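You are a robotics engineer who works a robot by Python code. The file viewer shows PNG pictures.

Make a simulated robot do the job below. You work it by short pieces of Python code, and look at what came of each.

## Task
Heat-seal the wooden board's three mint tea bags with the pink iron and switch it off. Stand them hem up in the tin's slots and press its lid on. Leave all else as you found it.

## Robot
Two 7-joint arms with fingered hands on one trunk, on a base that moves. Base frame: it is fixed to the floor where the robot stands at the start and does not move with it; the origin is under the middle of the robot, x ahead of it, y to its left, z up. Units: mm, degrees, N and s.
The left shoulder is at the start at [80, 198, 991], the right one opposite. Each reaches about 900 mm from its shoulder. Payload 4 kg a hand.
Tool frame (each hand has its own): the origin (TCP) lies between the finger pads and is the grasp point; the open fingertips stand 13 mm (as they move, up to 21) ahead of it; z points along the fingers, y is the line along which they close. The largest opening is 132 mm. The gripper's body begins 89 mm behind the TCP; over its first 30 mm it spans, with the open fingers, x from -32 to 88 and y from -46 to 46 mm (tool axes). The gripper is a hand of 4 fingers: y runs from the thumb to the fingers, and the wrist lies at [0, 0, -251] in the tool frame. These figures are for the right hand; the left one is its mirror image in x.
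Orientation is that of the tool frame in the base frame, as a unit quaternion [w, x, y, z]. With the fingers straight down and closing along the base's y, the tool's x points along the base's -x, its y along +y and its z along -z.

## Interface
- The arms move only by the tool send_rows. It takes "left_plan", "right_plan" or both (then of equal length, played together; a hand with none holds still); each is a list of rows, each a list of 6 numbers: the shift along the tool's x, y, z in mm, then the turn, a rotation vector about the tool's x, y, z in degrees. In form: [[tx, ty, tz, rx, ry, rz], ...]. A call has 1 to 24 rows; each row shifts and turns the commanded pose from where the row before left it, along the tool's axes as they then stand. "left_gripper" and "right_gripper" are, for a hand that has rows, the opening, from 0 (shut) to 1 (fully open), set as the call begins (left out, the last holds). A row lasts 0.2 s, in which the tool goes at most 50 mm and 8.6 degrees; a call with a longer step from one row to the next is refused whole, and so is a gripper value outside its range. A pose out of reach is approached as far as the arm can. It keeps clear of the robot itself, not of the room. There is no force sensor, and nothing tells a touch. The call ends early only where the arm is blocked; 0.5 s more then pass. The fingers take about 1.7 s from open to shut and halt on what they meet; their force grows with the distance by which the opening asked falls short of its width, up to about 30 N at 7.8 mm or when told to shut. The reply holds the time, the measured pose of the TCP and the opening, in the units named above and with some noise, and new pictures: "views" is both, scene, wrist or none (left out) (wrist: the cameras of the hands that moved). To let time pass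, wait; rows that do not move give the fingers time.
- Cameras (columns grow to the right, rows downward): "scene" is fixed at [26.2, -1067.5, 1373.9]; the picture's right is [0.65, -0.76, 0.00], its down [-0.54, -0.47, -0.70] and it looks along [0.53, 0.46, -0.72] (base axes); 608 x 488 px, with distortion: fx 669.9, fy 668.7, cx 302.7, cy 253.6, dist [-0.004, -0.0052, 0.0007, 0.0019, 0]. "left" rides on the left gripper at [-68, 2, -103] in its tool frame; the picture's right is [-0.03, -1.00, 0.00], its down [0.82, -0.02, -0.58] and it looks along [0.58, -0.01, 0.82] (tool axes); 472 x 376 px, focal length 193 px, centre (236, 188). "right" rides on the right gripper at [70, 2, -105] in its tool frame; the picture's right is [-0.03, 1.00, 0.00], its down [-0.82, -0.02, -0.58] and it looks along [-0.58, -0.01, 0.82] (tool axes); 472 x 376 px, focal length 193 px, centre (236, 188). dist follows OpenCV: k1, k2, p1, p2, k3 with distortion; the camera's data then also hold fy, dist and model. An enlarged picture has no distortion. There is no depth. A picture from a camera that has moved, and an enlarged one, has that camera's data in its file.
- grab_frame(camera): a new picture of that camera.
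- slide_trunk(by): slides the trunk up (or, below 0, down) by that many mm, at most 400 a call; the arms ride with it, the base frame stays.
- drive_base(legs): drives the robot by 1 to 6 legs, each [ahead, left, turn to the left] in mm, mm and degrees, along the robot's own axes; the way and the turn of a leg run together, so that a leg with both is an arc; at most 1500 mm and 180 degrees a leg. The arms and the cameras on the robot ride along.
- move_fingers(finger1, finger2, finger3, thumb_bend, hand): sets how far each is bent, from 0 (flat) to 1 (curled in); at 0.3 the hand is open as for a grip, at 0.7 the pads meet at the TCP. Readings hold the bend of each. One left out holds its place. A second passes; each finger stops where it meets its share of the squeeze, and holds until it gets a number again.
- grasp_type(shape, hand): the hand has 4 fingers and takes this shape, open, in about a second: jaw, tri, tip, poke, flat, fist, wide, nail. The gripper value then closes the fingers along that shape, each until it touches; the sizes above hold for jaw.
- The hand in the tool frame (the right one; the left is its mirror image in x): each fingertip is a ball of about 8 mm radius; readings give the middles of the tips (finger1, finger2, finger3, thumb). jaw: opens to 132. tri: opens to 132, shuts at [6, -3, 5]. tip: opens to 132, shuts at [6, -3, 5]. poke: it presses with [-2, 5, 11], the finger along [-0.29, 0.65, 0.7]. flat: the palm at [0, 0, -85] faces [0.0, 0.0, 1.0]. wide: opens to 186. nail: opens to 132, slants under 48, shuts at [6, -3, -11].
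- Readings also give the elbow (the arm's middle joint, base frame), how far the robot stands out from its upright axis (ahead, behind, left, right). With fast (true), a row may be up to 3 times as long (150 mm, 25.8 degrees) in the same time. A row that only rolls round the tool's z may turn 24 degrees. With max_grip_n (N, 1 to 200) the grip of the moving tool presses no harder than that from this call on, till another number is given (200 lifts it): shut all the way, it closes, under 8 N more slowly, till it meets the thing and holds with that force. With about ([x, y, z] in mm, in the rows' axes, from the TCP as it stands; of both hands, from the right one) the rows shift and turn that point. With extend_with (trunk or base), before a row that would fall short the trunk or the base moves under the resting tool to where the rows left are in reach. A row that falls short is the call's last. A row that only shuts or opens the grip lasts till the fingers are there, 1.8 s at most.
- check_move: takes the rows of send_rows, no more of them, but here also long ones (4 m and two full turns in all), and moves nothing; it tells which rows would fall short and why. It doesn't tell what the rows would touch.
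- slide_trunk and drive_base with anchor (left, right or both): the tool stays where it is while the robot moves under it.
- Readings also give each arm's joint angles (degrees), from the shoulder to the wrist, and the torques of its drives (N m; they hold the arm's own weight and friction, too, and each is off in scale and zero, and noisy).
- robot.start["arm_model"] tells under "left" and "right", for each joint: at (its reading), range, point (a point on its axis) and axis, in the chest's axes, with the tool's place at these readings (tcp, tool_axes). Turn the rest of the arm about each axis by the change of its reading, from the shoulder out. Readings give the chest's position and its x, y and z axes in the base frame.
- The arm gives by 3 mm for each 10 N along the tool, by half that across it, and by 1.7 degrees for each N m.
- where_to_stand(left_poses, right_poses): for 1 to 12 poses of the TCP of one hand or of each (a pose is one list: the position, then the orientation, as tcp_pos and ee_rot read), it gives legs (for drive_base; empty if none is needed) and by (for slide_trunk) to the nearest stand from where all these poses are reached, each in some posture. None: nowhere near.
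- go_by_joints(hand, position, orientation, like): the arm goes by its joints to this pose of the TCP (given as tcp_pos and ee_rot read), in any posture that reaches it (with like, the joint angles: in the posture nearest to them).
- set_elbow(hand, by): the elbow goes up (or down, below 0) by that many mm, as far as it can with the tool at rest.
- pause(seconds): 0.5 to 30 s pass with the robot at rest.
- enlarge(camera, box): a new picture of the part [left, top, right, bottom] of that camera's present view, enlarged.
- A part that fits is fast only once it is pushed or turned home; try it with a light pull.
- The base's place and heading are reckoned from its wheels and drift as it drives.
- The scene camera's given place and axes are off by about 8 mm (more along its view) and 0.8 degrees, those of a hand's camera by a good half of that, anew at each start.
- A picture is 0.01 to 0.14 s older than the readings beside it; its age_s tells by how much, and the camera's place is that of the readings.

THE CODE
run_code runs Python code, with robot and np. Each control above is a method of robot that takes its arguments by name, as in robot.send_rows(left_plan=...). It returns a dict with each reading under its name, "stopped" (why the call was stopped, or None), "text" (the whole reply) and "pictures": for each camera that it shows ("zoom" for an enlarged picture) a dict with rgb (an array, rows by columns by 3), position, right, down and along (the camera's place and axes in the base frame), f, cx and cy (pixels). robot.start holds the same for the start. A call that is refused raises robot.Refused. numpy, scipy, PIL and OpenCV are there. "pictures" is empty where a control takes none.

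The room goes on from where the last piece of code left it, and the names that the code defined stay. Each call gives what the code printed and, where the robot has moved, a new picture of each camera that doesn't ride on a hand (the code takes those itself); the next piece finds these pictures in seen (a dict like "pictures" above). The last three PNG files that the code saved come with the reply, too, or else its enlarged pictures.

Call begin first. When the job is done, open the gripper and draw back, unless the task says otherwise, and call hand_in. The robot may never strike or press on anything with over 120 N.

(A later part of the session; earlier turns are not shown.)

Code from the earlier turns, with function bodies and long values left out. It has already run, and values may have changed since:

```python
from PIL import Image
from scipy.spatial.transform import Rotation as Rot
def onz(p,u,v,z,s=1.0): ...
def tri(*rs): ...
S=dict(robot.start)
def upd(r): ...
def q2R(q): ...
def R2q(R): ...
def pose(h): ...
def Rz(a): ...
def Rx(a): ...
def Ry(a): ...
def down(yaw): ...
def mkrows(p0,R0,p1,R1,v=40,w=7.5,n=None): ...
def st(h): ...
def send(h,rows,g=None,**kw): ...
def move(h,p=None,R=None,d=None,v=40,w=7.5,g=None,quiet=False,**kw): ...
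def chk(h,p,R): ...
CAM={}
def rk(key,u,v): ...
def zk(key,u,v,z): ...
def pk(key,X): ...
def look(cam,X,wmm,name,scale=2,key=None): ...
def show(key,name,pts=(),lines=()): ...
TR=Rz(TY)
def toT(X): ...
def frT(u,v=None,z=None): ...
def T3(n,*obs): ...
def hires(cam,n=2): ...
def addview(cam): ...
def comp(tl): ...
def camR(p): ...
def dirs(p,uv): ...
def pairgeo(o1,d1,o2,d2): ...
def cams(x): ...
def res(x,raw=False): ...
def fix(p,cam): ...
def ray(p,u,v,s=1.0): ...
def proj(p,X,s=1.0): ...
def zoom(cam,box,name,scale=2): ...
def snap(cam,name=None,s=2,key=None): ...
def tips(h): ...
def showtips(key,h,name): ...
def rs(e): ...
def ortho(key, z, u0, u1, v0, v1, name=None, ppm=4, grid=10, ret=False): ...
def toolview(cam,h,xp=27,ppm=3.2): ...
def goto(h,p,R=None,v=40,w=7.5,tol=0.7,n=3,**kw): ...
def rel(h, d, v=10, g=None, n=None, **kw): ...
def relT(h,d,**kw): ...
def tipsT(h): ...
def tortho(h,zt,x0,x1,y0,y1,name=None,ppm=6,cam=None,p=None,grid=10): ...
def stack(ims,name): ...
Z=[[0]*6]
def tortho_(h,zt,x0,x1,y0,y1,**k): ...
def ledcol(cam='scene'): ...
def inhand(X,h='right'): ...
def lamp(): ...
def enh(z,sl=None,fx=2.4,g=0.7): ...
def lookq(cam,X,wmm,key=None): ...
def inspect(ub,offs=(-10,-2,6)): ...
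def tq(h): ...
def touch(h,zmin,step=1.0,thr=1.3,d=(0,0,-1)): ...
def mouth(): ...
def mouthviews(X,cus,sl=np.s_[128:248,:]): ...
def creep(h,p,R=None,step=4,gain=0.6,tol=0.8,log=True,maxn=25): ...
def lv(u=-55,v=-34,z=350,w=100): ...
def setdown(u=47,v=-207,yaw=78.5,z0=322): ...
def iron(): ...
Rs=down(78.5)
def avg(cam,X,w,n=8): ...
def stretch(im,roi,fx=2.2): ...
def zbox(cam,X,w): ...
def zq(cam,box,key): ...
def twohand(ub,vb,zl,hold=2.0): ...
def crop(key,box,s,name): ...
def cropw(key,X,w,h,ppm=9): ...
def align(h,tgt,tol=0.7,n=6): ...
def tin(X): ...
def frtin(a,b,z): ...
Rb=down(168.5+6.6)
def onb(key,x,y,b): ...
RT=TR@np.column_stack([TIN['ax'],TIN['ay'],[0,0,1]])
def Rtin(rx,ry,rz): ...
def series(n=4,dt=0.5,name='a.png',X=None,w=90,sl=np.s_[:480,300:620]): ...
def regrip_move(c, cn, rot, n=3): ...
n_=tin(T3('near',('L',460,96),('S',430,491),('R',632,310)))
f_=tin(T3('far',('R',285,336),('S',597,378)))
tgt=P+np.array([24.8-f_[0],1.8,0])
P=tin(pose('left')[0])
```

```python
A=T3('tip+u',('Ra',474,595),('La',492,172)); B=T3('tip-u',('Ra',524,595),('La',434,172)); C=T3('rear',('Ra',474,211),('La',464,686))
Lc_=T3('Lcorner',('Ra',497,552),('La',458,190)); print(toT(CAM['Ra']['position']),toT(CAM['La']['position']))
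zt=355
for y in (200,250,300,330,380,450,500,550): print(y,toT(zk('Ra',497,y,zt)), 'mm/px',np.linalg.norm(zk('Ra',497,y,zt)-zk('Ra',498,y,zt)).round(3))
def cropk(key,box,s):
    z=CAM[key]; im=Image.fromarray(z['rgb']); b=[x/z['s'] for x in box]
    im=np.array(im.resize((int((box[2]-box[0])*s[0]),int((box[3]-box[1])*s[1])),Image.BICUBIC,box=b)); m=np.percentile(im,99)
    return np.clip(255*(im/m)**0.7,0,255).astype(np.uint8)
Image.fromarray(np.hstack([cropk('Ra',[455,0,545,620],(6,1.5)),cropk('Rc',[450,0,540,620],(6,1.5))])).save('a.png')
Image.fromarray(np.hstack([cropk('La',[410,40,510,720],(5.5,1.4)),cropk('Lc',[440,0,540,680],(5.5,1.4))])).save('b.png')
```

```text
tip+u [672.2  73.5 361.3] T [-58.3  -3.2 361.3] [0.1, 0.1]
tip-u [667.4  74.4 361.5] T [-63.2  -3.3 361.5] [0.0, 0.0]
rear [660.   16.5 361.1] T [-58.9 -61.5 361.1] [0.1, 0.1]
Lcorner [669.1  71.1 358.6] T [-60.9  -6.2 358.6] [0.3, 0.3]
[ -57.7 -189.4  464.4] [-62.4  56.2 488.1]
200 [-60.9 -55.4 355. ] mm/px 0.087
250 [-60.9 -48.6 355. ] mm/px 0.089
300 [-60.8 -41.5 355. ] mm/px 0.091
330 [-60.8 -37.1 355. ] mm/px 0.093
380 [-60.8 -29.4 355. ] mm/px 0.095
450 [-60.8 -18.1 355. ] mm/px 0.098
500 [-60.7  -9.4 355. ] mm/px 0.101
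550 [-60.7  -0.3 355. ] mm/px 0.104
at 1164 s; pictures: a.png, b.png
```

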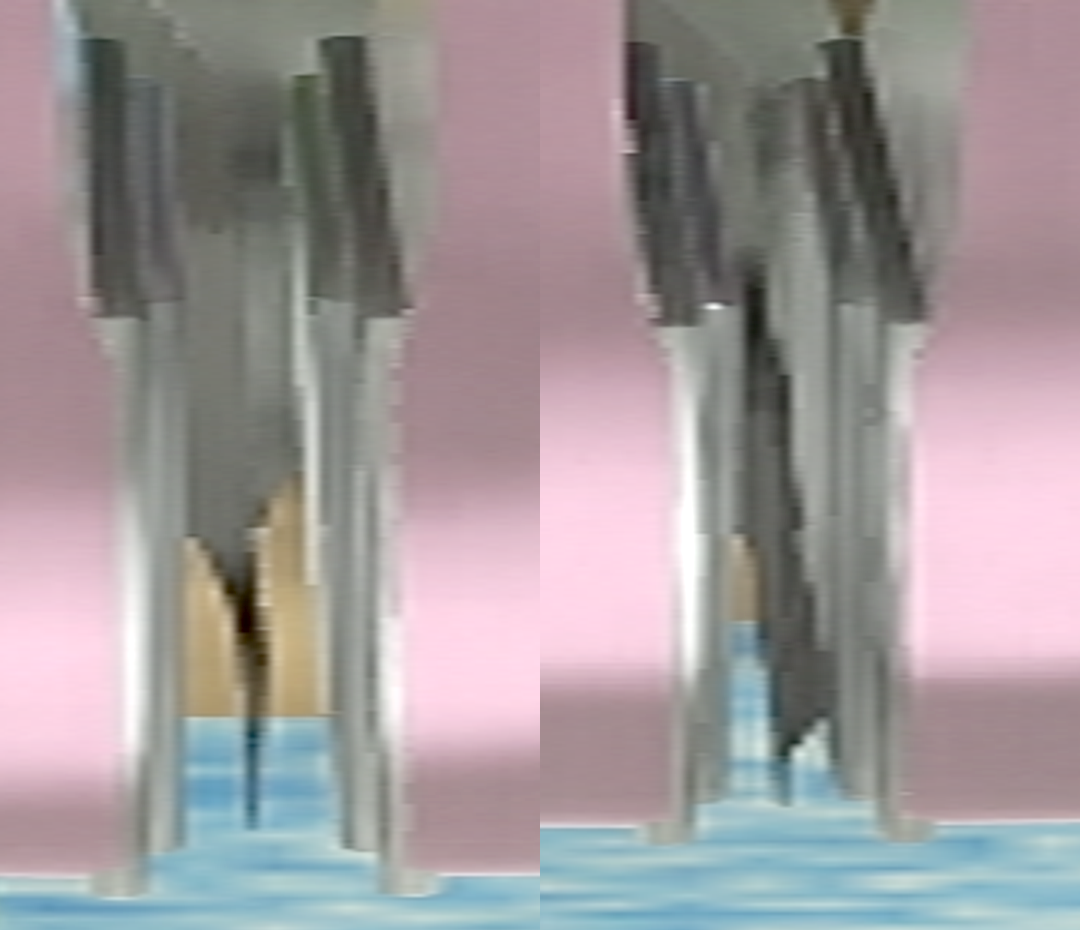

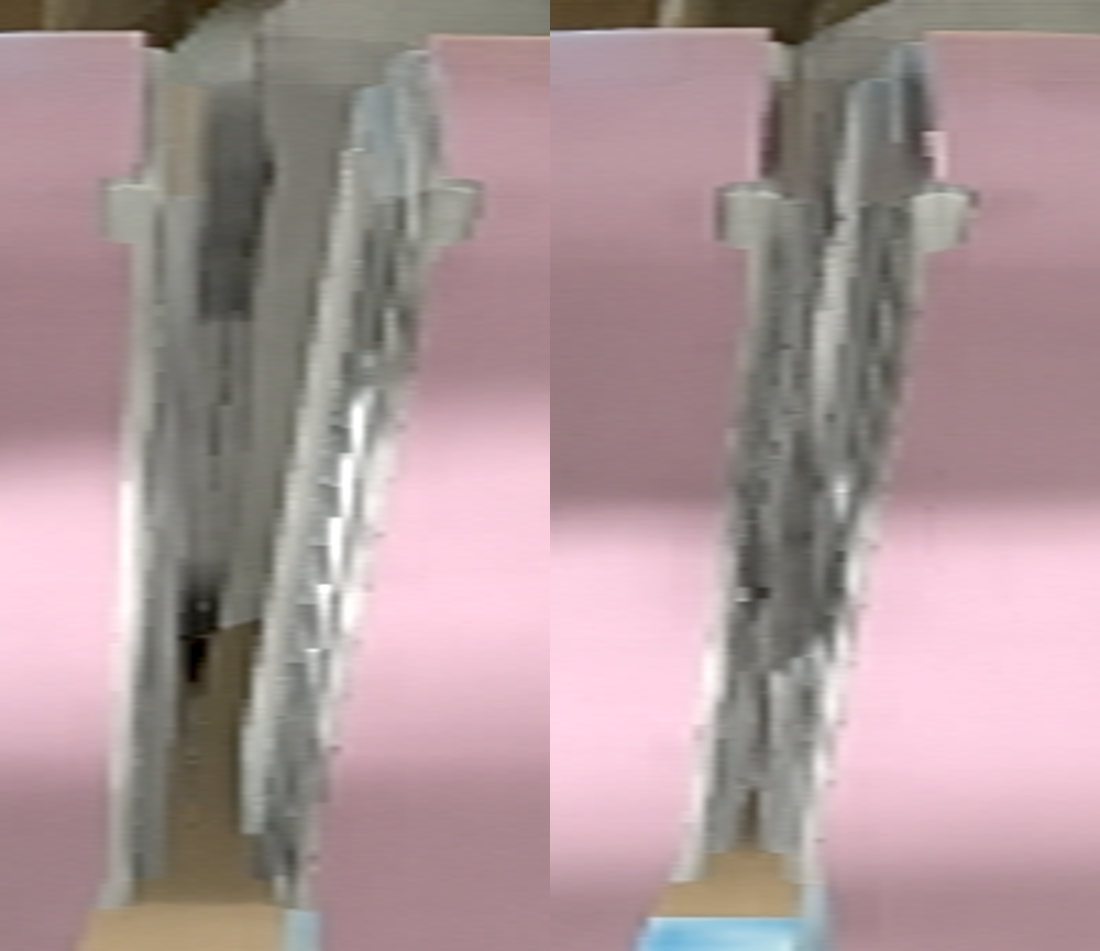

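```python
for n,l,r,s_ in [('3n',(375,202),(657,411),(428,415)),('3f',(344,689),(294,392),(606,332)),('2n',(496,215),(640,456),(407,394)),('1n',(660,208),(636,514),(370,368))]:
    print(tin(T3(n,('L',)+l,('R',)+r,('S',)+s_)))
move('right',p=frT(-5,-230,420),R=Rs,v=25,g=1.0,quiet=True)
move('left',p=frT(-14,-30,420),R=Rs,v=25,g=0.75,quiet=True)
look('left',frT(-14,-97,312),120,'a.png',key='L'); look('right',frT(-14,-97,312),130,'b.png',key='R')
```

```text
3n [694.9 104.9 356.8] T [-42.4  32.1 356.8] [0.2, 0.6, 0.5]
[-24.2 -10.3 356.8]
3f [746.9  96.7 357.1] T [ 10.2  34.5 357.1] [0.2, 0.2, 0.2]
[ 28.3 -13.9 357.1]
2n [696.8 115.9 356.9] T [-42.7  43.3 356.9] [0.1, 0.4, 0.3]
[-23.2   0.9 356.9]
1n [696.9 131.  357.5] T [-45.6  58.1 357.5] [0.1, 0.5, 0.4]
[-24.4  16.  357.5]
at 1168 s; pictures: scene, a.png, b.png
```

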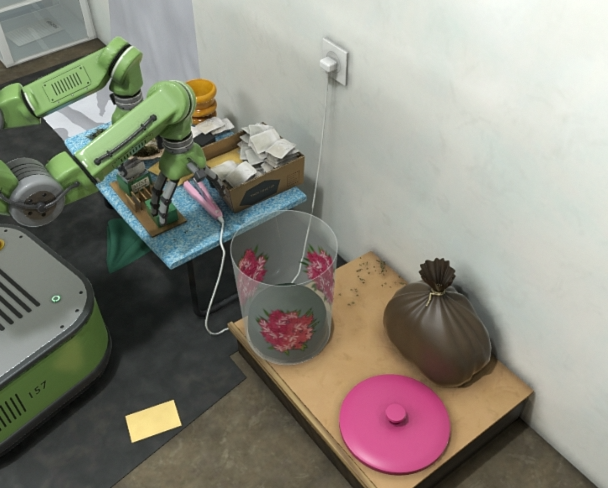

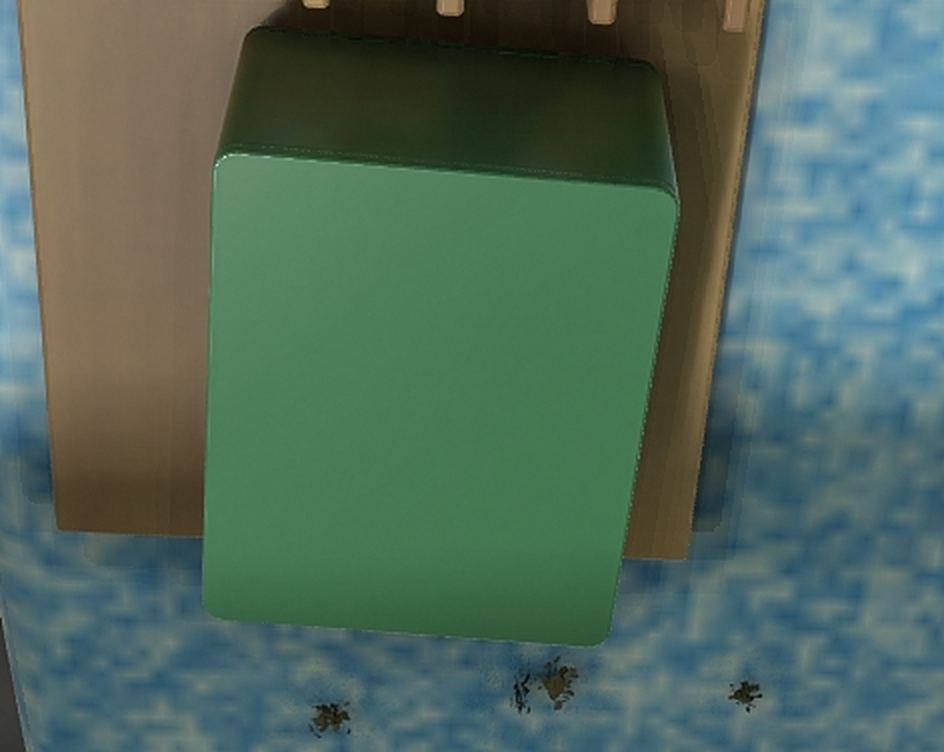

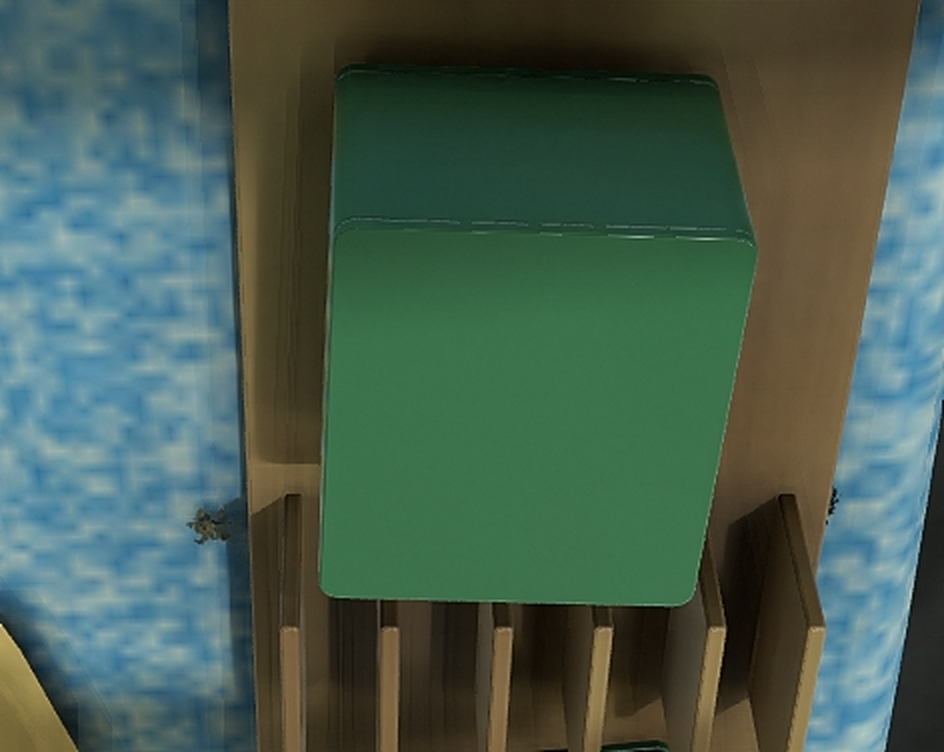

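```python
q=[toT(T3('c',('L',)+l,('R',)+r)) for l,r in [((214,152),(693,607)),((682,188),(318,598)),((609,647),(332,225)),((201,617),(758,239))]]
LC=np.mean(q,0); e=(q[0]-q[3])+(q[1]-q[2]); e2=(q[1]-q[0])+(q[2]-q[3])
ang=(np.degrees(np.arctan2(e[1],e[0]))-90+np.degrees(np.arctan2(e2[1],e2[0])))/2
print(LC,ang,np.linalg.norm(e)/2,np.linalg.norm(e2)/2)
Rg=down(78.5+ang)
move('right',p=frT(0,-255,420),R=Rs,v=25,quiet=True)
move('left',p=frT(LC[0],LC[1],370),R=Rg,v=20,g=0.56,quiet=True)
goto('left',frT(LC[0],LC[1],345),Rg,v=15,n=1)
creep('left',frT(LC[0],LC[1],313),Rg,step=8); align('left',[LC[0],LC[1],313],tol=0.8); st('left'); print(tipsT('left'))
look('left',frT(-14,-97,312),130,'a.png',key='L'); look('right',frT(-14,-97,312),150,'b.png',key='R')
```

```text
c [673.6  13.6 321.6] T [-45.  -61.6 321.6] [0.4, 0.4]
c [725.4   0.1 321.3] T [  8.4 -64.5 321.3] [0.1, 0.1]
c [707.8 -65.9 320.9] T [   4.4 -132.7  320.9] [0.1, 0.1]
c [655.9 -51.8 321. ] T [ -49.3 -129.2  321. ] [0.1, 0.1]
[-20.4 -97.  321.2] -3.49791769416605 68.0410660967075 53.652257992927005
  POS ERR [-2.2 -0.  -2.2]
left t=1171.7 p [691.9 -25.5 345.3] z [-0.003, 0.0, -1.0] yaw 75.0 open 73.6 J [-41.4, 24.4, 10.0, 60.8, 140.7, 117.1, -12.9]
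   err [1.2 0.5 0.3] T [-19.3 -96.3 345.3]
creep left [-20.3 -97.1 313.9] t 1176.0 [[0.5, -0.9, -1.1], [-1.2, 0.3, 1.1], [1.1, -0.1, 0.3], [-0.7, -0.1, 0.1], [-0.9, -0.6, 0.5], [-0.8, 0.1, -0.2], [2.3, 1.1, -0.4], [0.0, -0.1, 0.9]]
aligned [-20.3 -97.1 313.9]
left t=1176.0 p [690.7 -26.1 313.9] z [-0.002, -0.001, -1.0] yaw 75.0 open 73.6 J [-41.5, 26.0, 6.2, 57.5, 145.2, 108.7, -8.4]
[[ -63.8  -76.   308.1]
 [ -66.6 -113.   308.9]
 [  22.6 -117.9  308.8]
 [  25.6  -81.9  309.7]]
at 1176 s; pictures: scene, a.png, b.png
```

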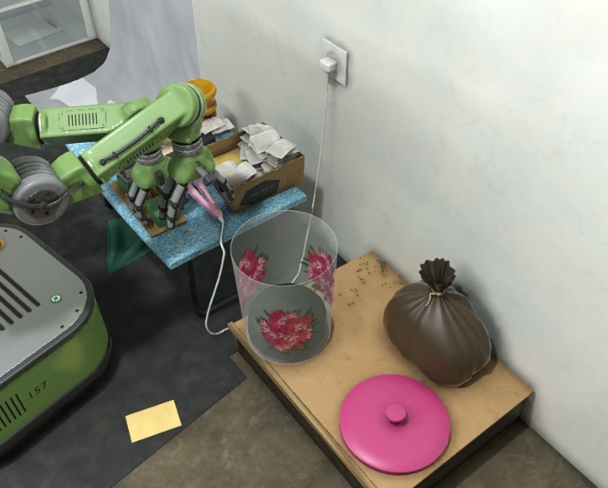

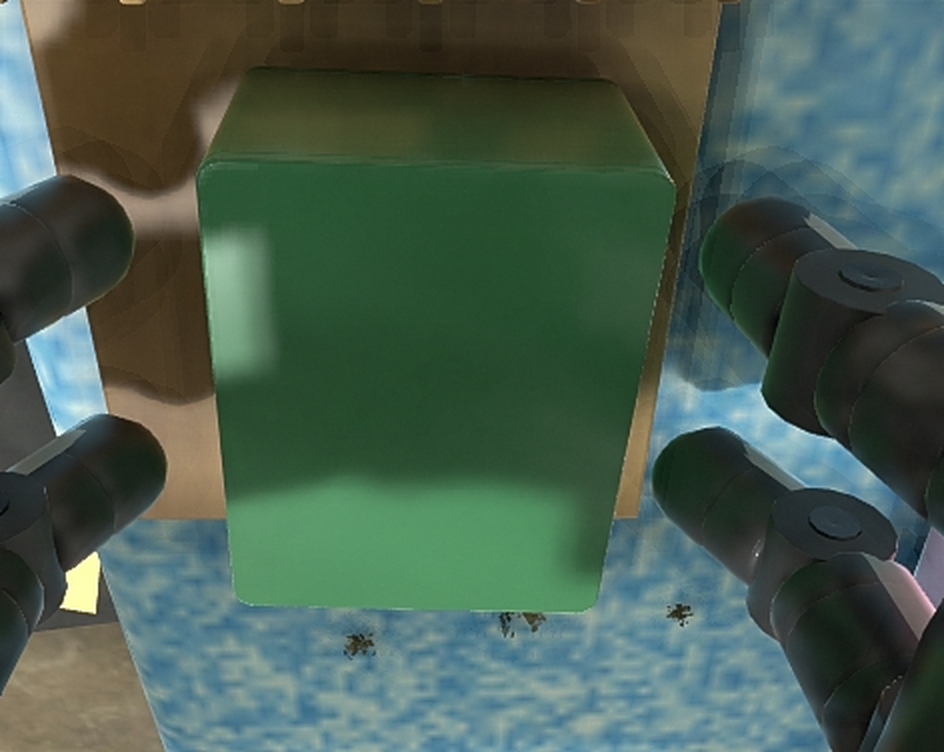

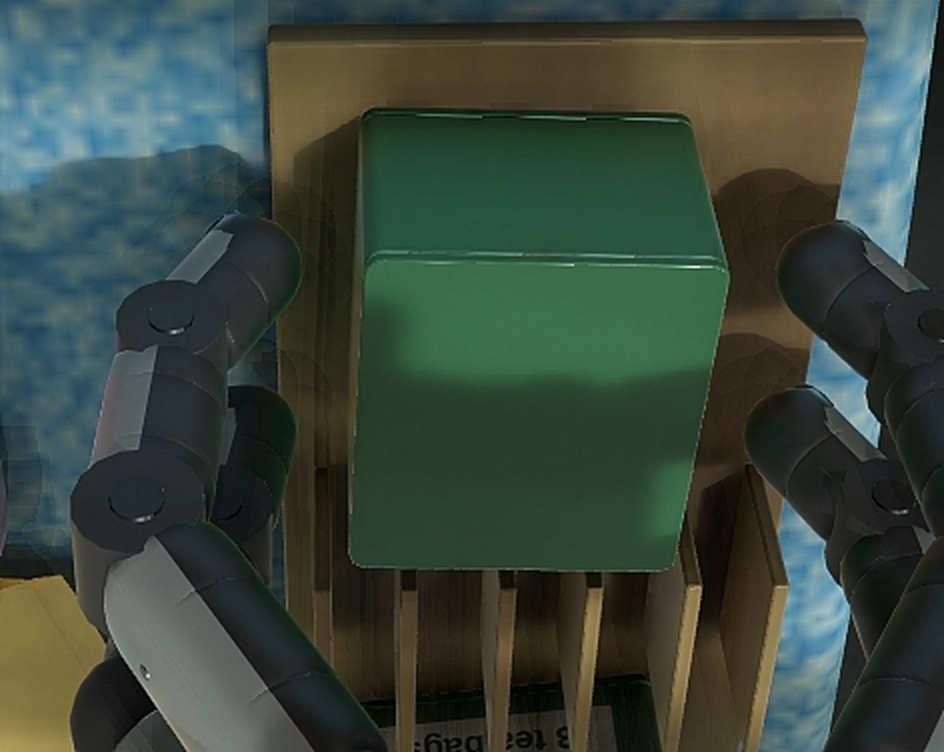

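```python
send('left',Z,g=0,max_grip_n=12); upd(robot.pause(seconds=0.6)); st('left'); print(S['left_fingertips'])
rel('left',[0,0,30],v=8); print(S['left_fingertips'])
P=toT(pose('left')[0])
look('left',frT(P[0],P[1],P[2]),120,'a.png',key='L'); look('right',frT(P[0],P[1],P[2]-5),130,'b.png',key='R'); st('left')
```

```text
left t=1178.1 p [690.8 -26.1 313.8] z [-0.002, -0.001, -1.0] yaw 75.0 open 48.2 J [-41.5, 26.0, 6.2, 57.5, 145.2, 108.7, -8.4]
[[-17.6, 32.1, 4.6], [17.8, 31.7, 4.5], [17.1, -31.0, 5.2], [-17.9, -31.0, 4.9]]
[[-17.6, 32.1, 4.6], [17.8, 31.7, 4.5], [17.1, -31.0, 5.2], [-17.9, -31.0, 4.9]]
left t=1179.3 p [691.6 -26.8 342.5] z [-0.0, -0.003, -1.0] yaw 75.0 open 48.2 J [-41.5, 23.9, 10.0, 61.0, 141.2, 116.3, -12.4]
at 1179 s; pictures: scene, a.png, b.png
```

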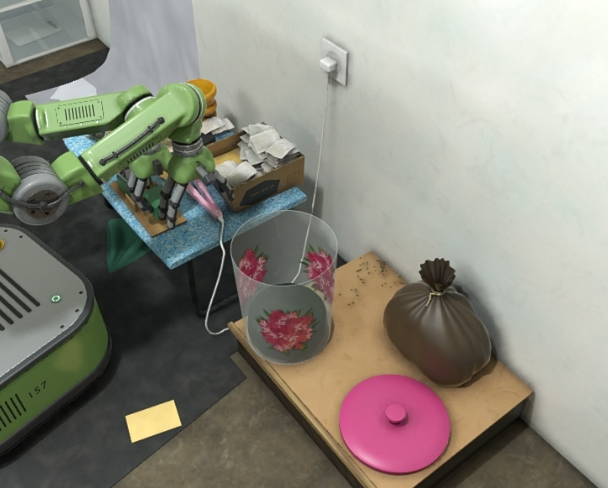

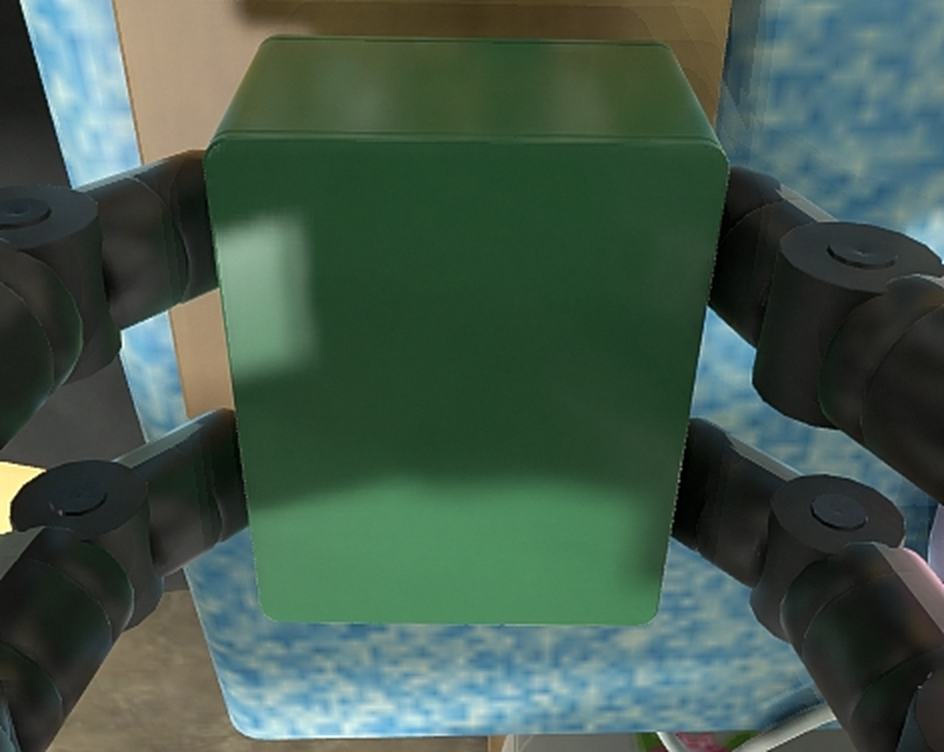

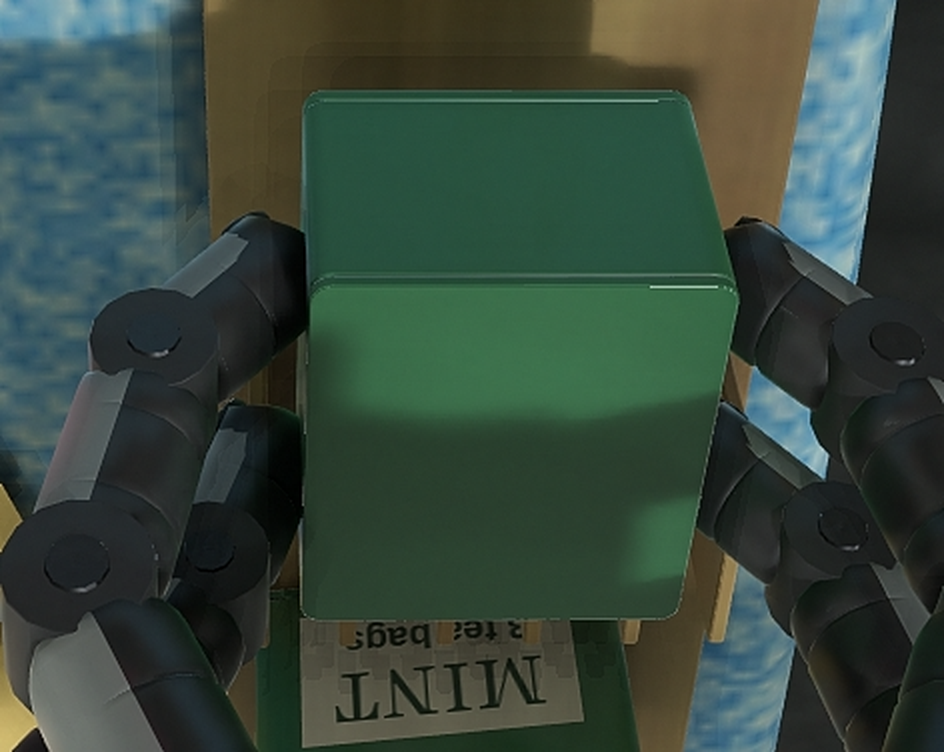

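```python
qb=[T3('c',('L',)+l,('R',)+r) for l,r in [((201,134),(677,619)),((732,142),(301,618)),((656,626),(310,280)),((262,621),(740,283))]]
qh=np.array([inhand(x,'left') for x in qb]); print(qh.round(1), qh.mean(0).round(2))
LH=qh.mean(0)
e=(qh[3]-qh[0])+(qh[2]-qh[1]); e2=(qh[0]-qh[1])+(qh[3]-qh[2]); print(e/np.linalg.norm(e),e2/np.linalg.norm(e2))
rel('left',[0,0,62],v=15)
move('left',p=frtin(0,0,404),R=Rb,v=16,w=6,quiet=True)
move('right',p=frT(-10,-110,385),R=TR@Rot.from_euler('x',20,degrees=True).as_matrix()@TR.T@down(85.1),v=25,g=0.9)
goto('left',frtin(0,0,399),Rb,v=5,n=2)
look('left',frtin(-20,0,350),130,'a.png',key='L'); look('right',frtin(0,-20,355),130,'b.png',key='R'); print(tin(pose('left')[0]))
```

```text
c [671.7  14.1 351.4] T [-47.  -61.5 351.4] [0.6, 0.6]
c [724.    1.  351.6] T [  6.9 -63.9 351.6] [0.9, 0.9]
c [707.3 -66.3 352. ] T [   4.  -133.2  352. ] [0.9, 0.9]
c [655.2 -53.1 351.9] T [ -49.7 -130.6  351.9] [0.3, 0.3]
[[-34.4  29.8  -9. ]
 [-35.2 -24.1  -9.2]
 [ 34.1 -25.4  -9.4]
 [ 34.8  28.4  -9.4]] [-0.2  2.1 -9.3]
[ 1. -0. -0.] [0. 1. 0.]
right t=1186.4 p [696.2 -40.2 386.2] z [0.074, 0.333, -0.94] yaw 84.8 open 117.8 J [5.2, -17.6, 44.6, 77.7, 155.4, 126.3, -40.4]
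left t=1188.3 p [719.7 112.4 399.6] z [-0.0, -0.002, -1.0] yaw 175.2 open 48.2 J [-25.6, 13.2, 14.5, 82.7, 123.7, 143.1, 54.4]
   err [-0.1 -0.6  0.6] T [-19.5  44.4 399.6]
[ -0.1  -0.6 399.6]
at 1188 s; pictures: scene, a.png, b.png
```

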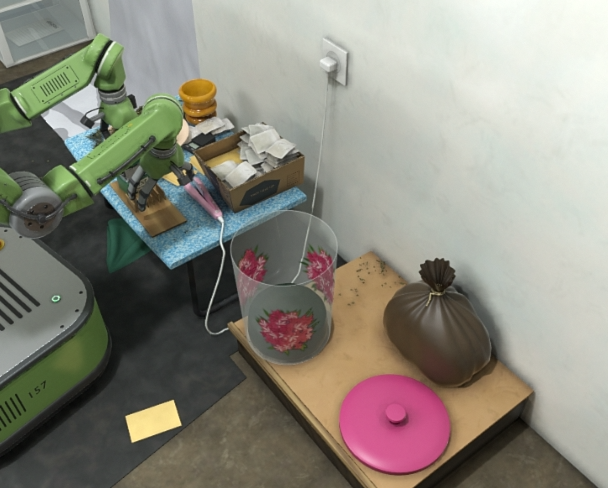

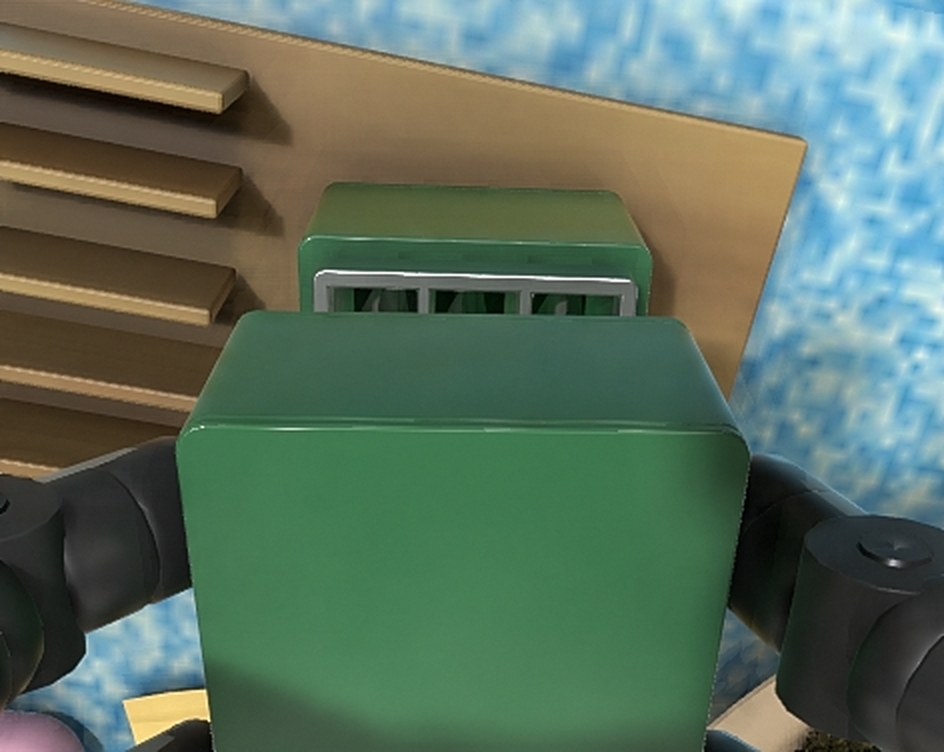

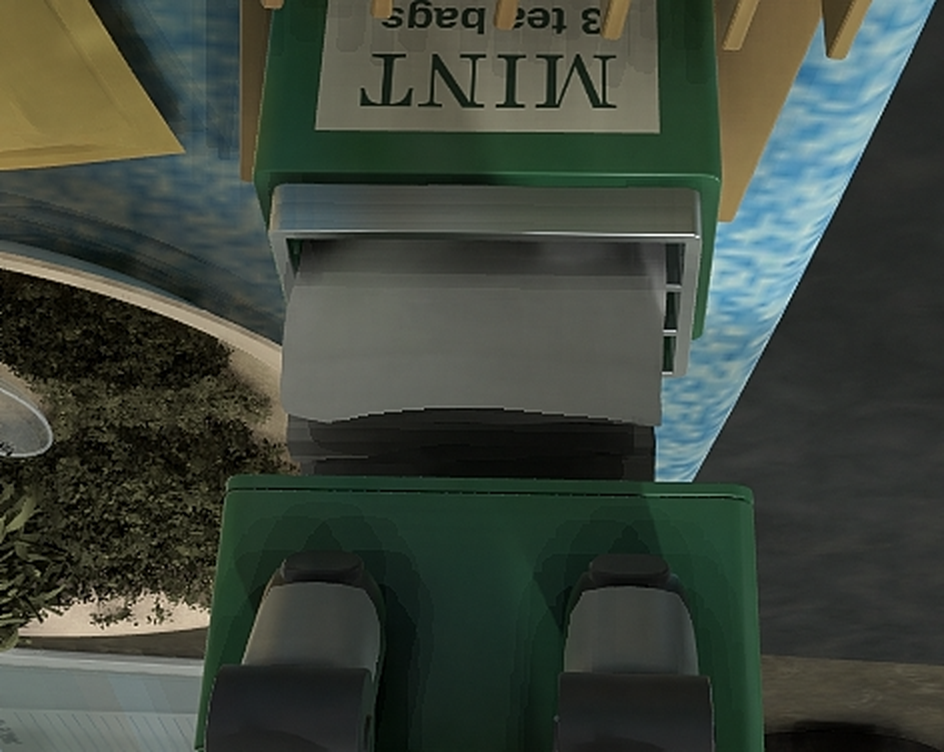

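```python
def pr(n,key,pts,z):
    q=np.array([tin(zk(key,x,y,z)) for x,y in pts]); d=q[1]-q[0]
    print(n,q[:,:2].tolist(),'mid',q.mean(0)[:2].round(2),'len',np.linalg.norm(d).round(1),'ang',np.degrees(np.arctan2(d[1],d[0])).round(2)); return q
zb=pose('left')[0][2]-29.5
pr('rim near L','L',[(314,269),(638,279)],334.3); pr('shoulder L','L',[(300,235),(653,248)],326.5); pr('lid near L','L',[(238,310),(687,319)],zb)
pr('rim -b R','R',[(701,235),(272,231)],334.3); pr('shoulder R','R',[(721,177),(254,172)],326.5); pr('lid -b R','R',[(753,485),(228,475)],zb)
print(tin(T3('lid corner',('L',238,310),('R',753,485))), tin(T3('rim corner',('L',314,269),('R',701,235))), tin(T3('shoulder corner',('L',300,235),('R',721,177))))
```

```text
rim near L [[-30.0, -23.0], [-30.1, 23.7]] mid [-30.1   0.3] len 46.7 ang 90.12
shoulder L [[-32.8, -25.8], [-32.7, 26.6]] mid [-32.8   0.4] len 52.4 ang 89.89
lid near L [[-34.0, -28.2], [-34.7, 24.6]] mid [-34.4  -1.8] len 52.8 ang 90.76
rim -b R [[-31.4, -25.4], [29.5, -24.7]] mid [ -0.9 -25.1] len 60.9 ang 0.66
shoulder R [[-34.3, -28.4], [32.5, -27.9]] mid [ -0.9 -28.1] len 66.8 ang 0.43
lid -b R [[-37.2, -23.2], [32.0, -22.7]] mid [ -2.6 -22.9] len 69.2 ang 0.41
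lid corner [681.8  88.2 372.4] T [-51.8  13.1 372.4] [1.1, 1.1]
rim corner [687.3  92.5 333.4] T [-47.4  18.4 333.4] [0.9, 0.9]
shoulder corner [684.2  89.9 325.4] T [-49.9  15.3 325.4] [1.0, 1.0]
[-35.7 -28.  372.4] [-30.7 -23.3 333.4] [-33.6 -26.1 325.4]
at 1188 s; pictures: none, as the robot has not moved
```

```python
Rb2=down(175.1-0.6)
creep('left',frtin(1.4,1.4,393),Rb2,step=3)
creep('left',frtin(1.4,1.4,369),Rb2,step=4)
look('left',frtin(-25,0,338),100,'a.png',key='L'); look('right',frtin(0,-24,338),100,'b.png',key='R'); print(tin(pose('left')[0])); st('left')
```

```text
creep left [-17.6  46.8 392.8] t 1190.0 [[-0.6, 0.2, -2.5], [-0.3, -1.9, -0.4], [0.7, 0.2, -0.2]]
creep left [-18.2  44.6 370.1] t 1195.3 [[0.2, 0.6, 0.9], [-0.5, -0.7, 0.2], [0.2, 0.8, -0.8], [0.2, 2.2, 0.9], [-0.6, -2.9, -0.8], [-1.3, 0.6, -0.3], [0.5, 0.1, 1.1], [-1.1, 0.8, -0.9], [0.1, -2.0, 1.1]]
[  1.2  -0.6 370.1]
left t=1195.3 p [721.  112.3 370.1] z [-0.002, -0.002, -1.0] yaw 174.4 open 48.2 J [-25.3, 14.5, 10.2, 81.1, 130.4, 134.0, 59.9]
at 1195 s; pictures: scene, a.png, b.png
```

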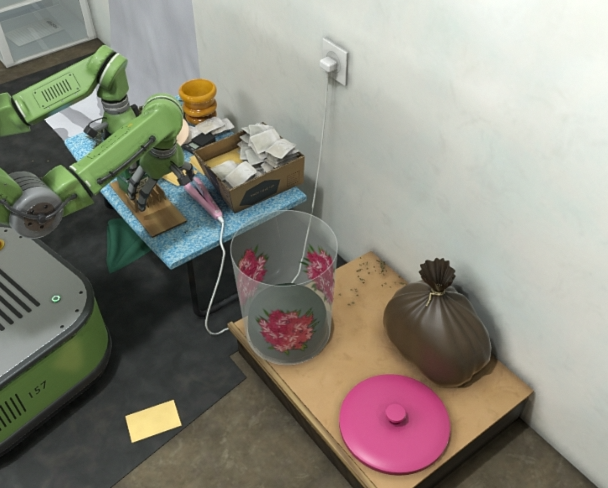

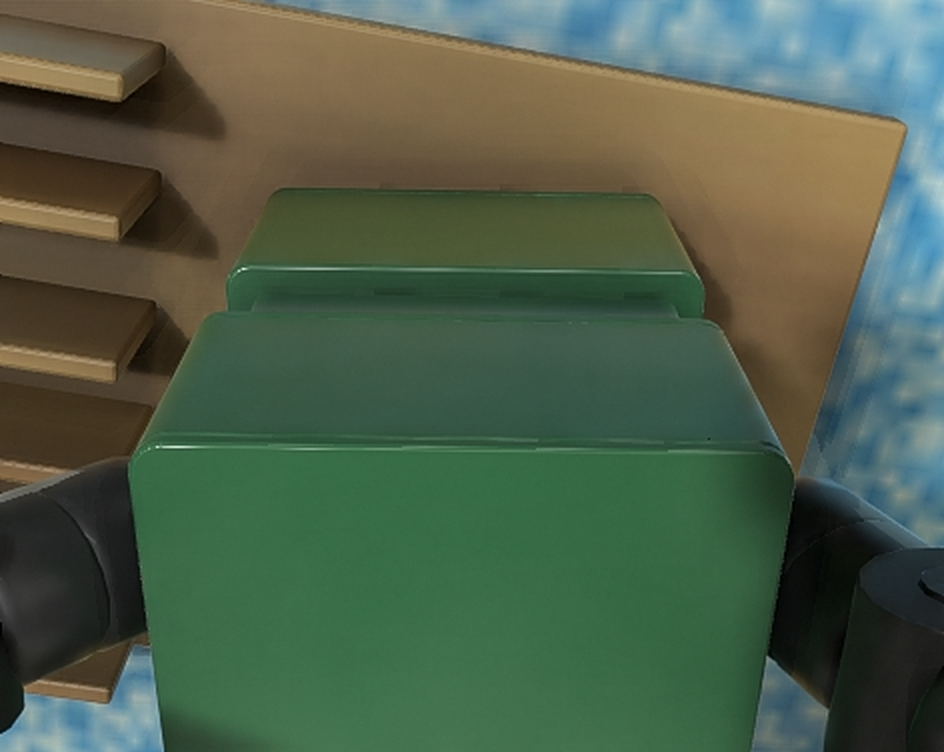

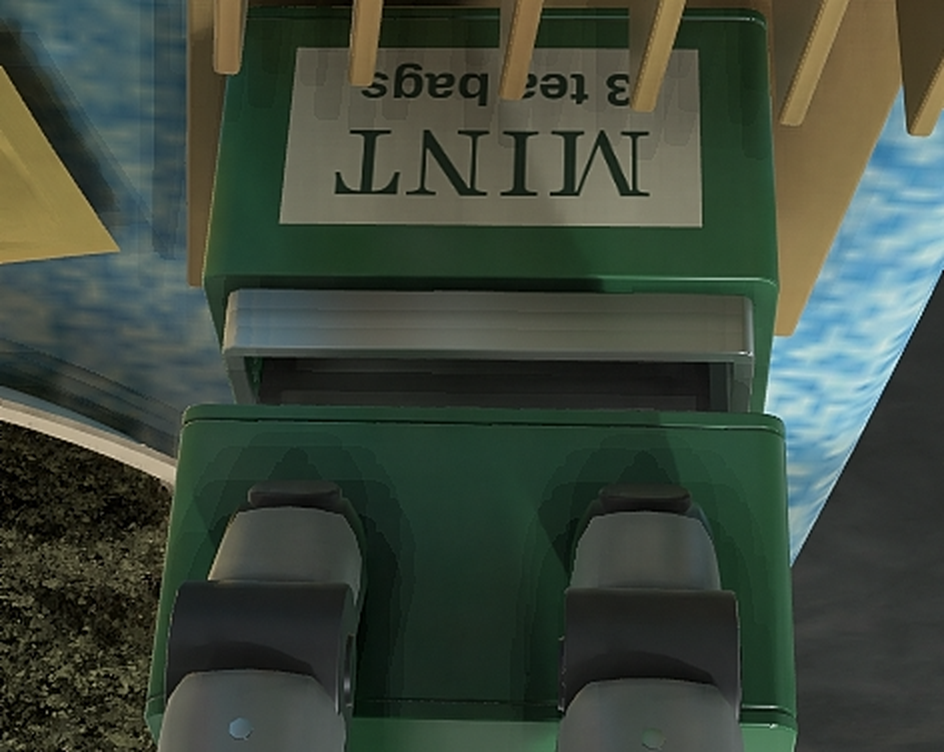

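```python
zb=pose('left')[0][2]-28.5
pr('shoulder L','L',[(227,280),(704,286)],325.5); pr('lid near L','L',[(201,322),(725,331)],zb)
pr('shoulder L edge','L',[(245,266),(690,271)],325.5); pr('lid near L edge','L',[(220,311),(712,320)],zb)
pr('bottom L','L',[(270,195),(660,200)],284.5); pr('lid top L','L',[(129,470),(795,478)],zb+36)
pr('shoulder R','R',[(779,283),(203,279)],325.5); pr('rim R','R',[(756,360),(222,356)],333.5); pr('lid -b R','R',[(786,420),(181,411)],zb)
print(tin(T3('lid corner',('L',203,311),('R',786,413))),tin(T3('shoulder corner',('L',228,266),('R',779,279))))
```

```text
shoulder L [[-31.5, -27.6], [-31.8, 25.2]] mid [-31.6  -1.2] len 52.8 ang 90.33
lid near L [[-31.5, -28.0], [-31.6, 25.1]] mid [-31.6  -1.4] len 53.1 ang 90.11
shoulder L edge [[-33.0, -25.5], [-33.4, 23.5]] mid [-33.2  -1. ] len 49.0 ang 90.47
lid near L edge [[-32.7, -26.0], [-32.7, 23.6]] mid [-32.7  -1.2] len 49.6 ang 90.0
bottom L [[-32.0, -27.4], [-32.4, 25.1]] mid [-32.2  -1.1] len 52.5 ang 90.44
lid top L [[-30.1, -28.4], [-30.4, 25.3]] mid [-30.2  -1.6] len 53.7 ang 90.32
shoulder R [[-34.6, -26.3], [33.2, -25.3]] mid [ -0.7 -25.8] len 67.8 ang 0.85
rim R [[-31.9, -22.2], [30.6, -21.1]] mid [ -0.7 -21.6] len 62.5 ang 1.01
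lid -b R [[-35.0, -23.0], [34.3, -22.6]] mid [ -0.3 -22.8] len 69.3 ang 0.33
lid corner [683.7  88.5 343.4] T [-50.1  13.8 343.4] [0.8, 0.8]
shoulder corner [683.8  88.6 325.9] T [-50.   13.9 325.9] [0.7, 0.7]
[-33.9 -27.5 343.4] [-33.8 -27.4 325.9]
at 1195 s; pictures: none, as the robot has not moved
```

```python
P0=tin(pose('left')[0]); print(tq('left').sum())
rel('left',[0,0,-7],n=4); print(tin(pose('left')[0]),tq('left').sum())
look('left',frtin(-25,0,338),100,'a.png',key='L'); look('right',frtin(0,-24,338),100,'b.png',key='R')
```

```text
28.37
[  2.8   1.5 362.1] 28.200000000000003
at 1197 s; pictures: scene, a.png, b.png
```

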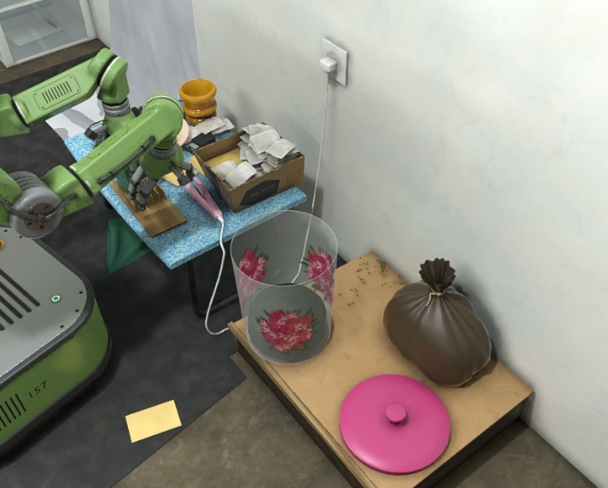

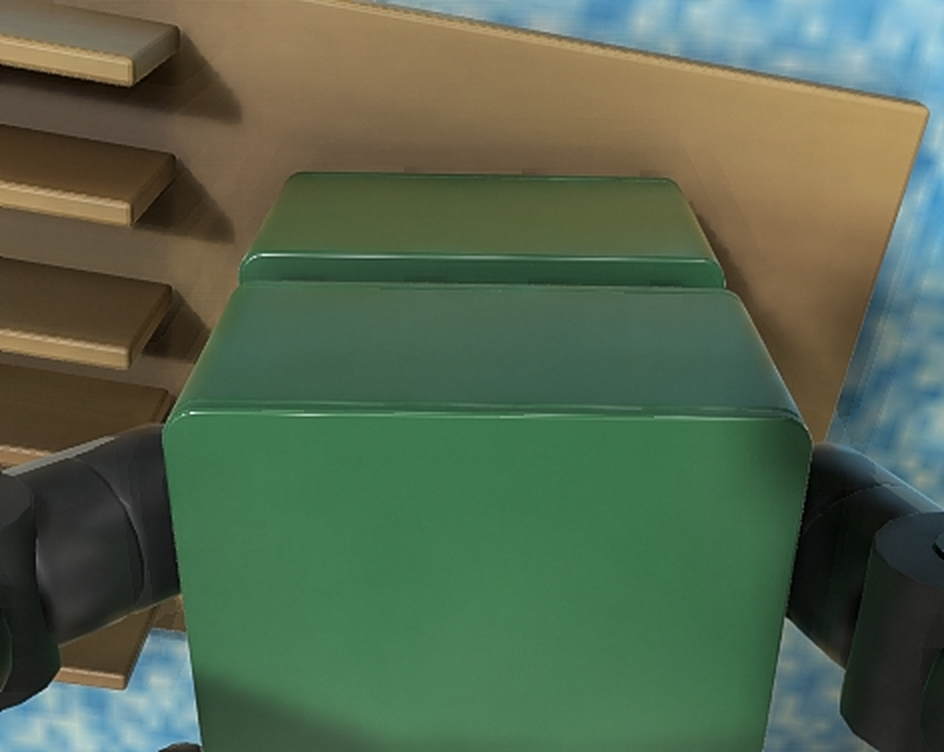

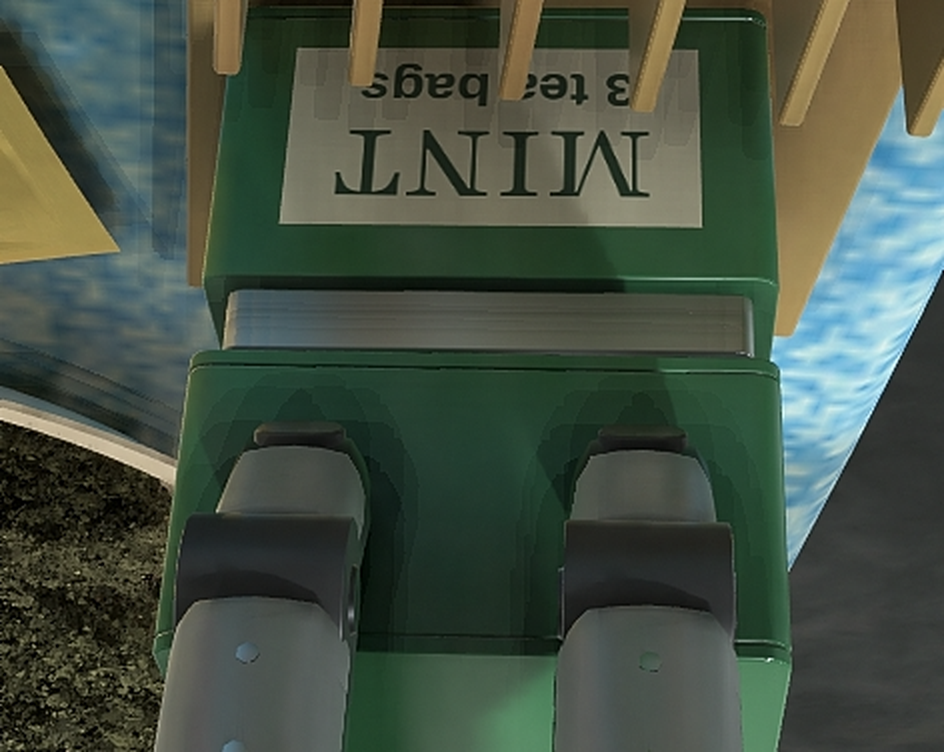

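```python
P,R=pose('left'); d=RT@np.array([-0.4,-0.5,0]); send('left',[[float(x) for x in R.T@d]+[0,0,-0.3]])
for i in range(4):
    send('left',[[0,0,1.5,0,0,0]]); print(tin(pose('left')[0]),round(tq('left').sum(),1),S['left_fingertips'])
look('left',frtin(-25,0,335),100,'a.png',key='L'); look('right',frtin(0,-24,338),100,'b.png',key='R')
```

```text
[  2.1   0.7 361.3] 28.5 [[-17.6, 32.1, 4.6], [17.8, 31.7, 4.5], [17.1, -31.0, 5.2], [-17.9, -31.0, 4.9]]
[  2.7   0.2 360.1] 28.7 [[-17.6, 32.1, 4.6], [17.8, 31.7, 4.5], [17.1, -31.0, 5.2], [-17.9, -31.0, 4.9]]
[  2.7   0.3 359. ] 28.2 [[-17.6, 32.1, 4.6], [17.8, 31.7, 4.5], [17.1, -31.0, 5.2], [-17.9, -31.0, 4.9]]
[  2.6   0.2 357.3] 28.7 [[-17.6, 32.1, 4.6], [17.8, 31.7, 4.5], [17.1, -31.0, 5.2], [-17.9, -31.0, 4.9]]
at 1199 s; pictures: scene, a.png, b.png
```

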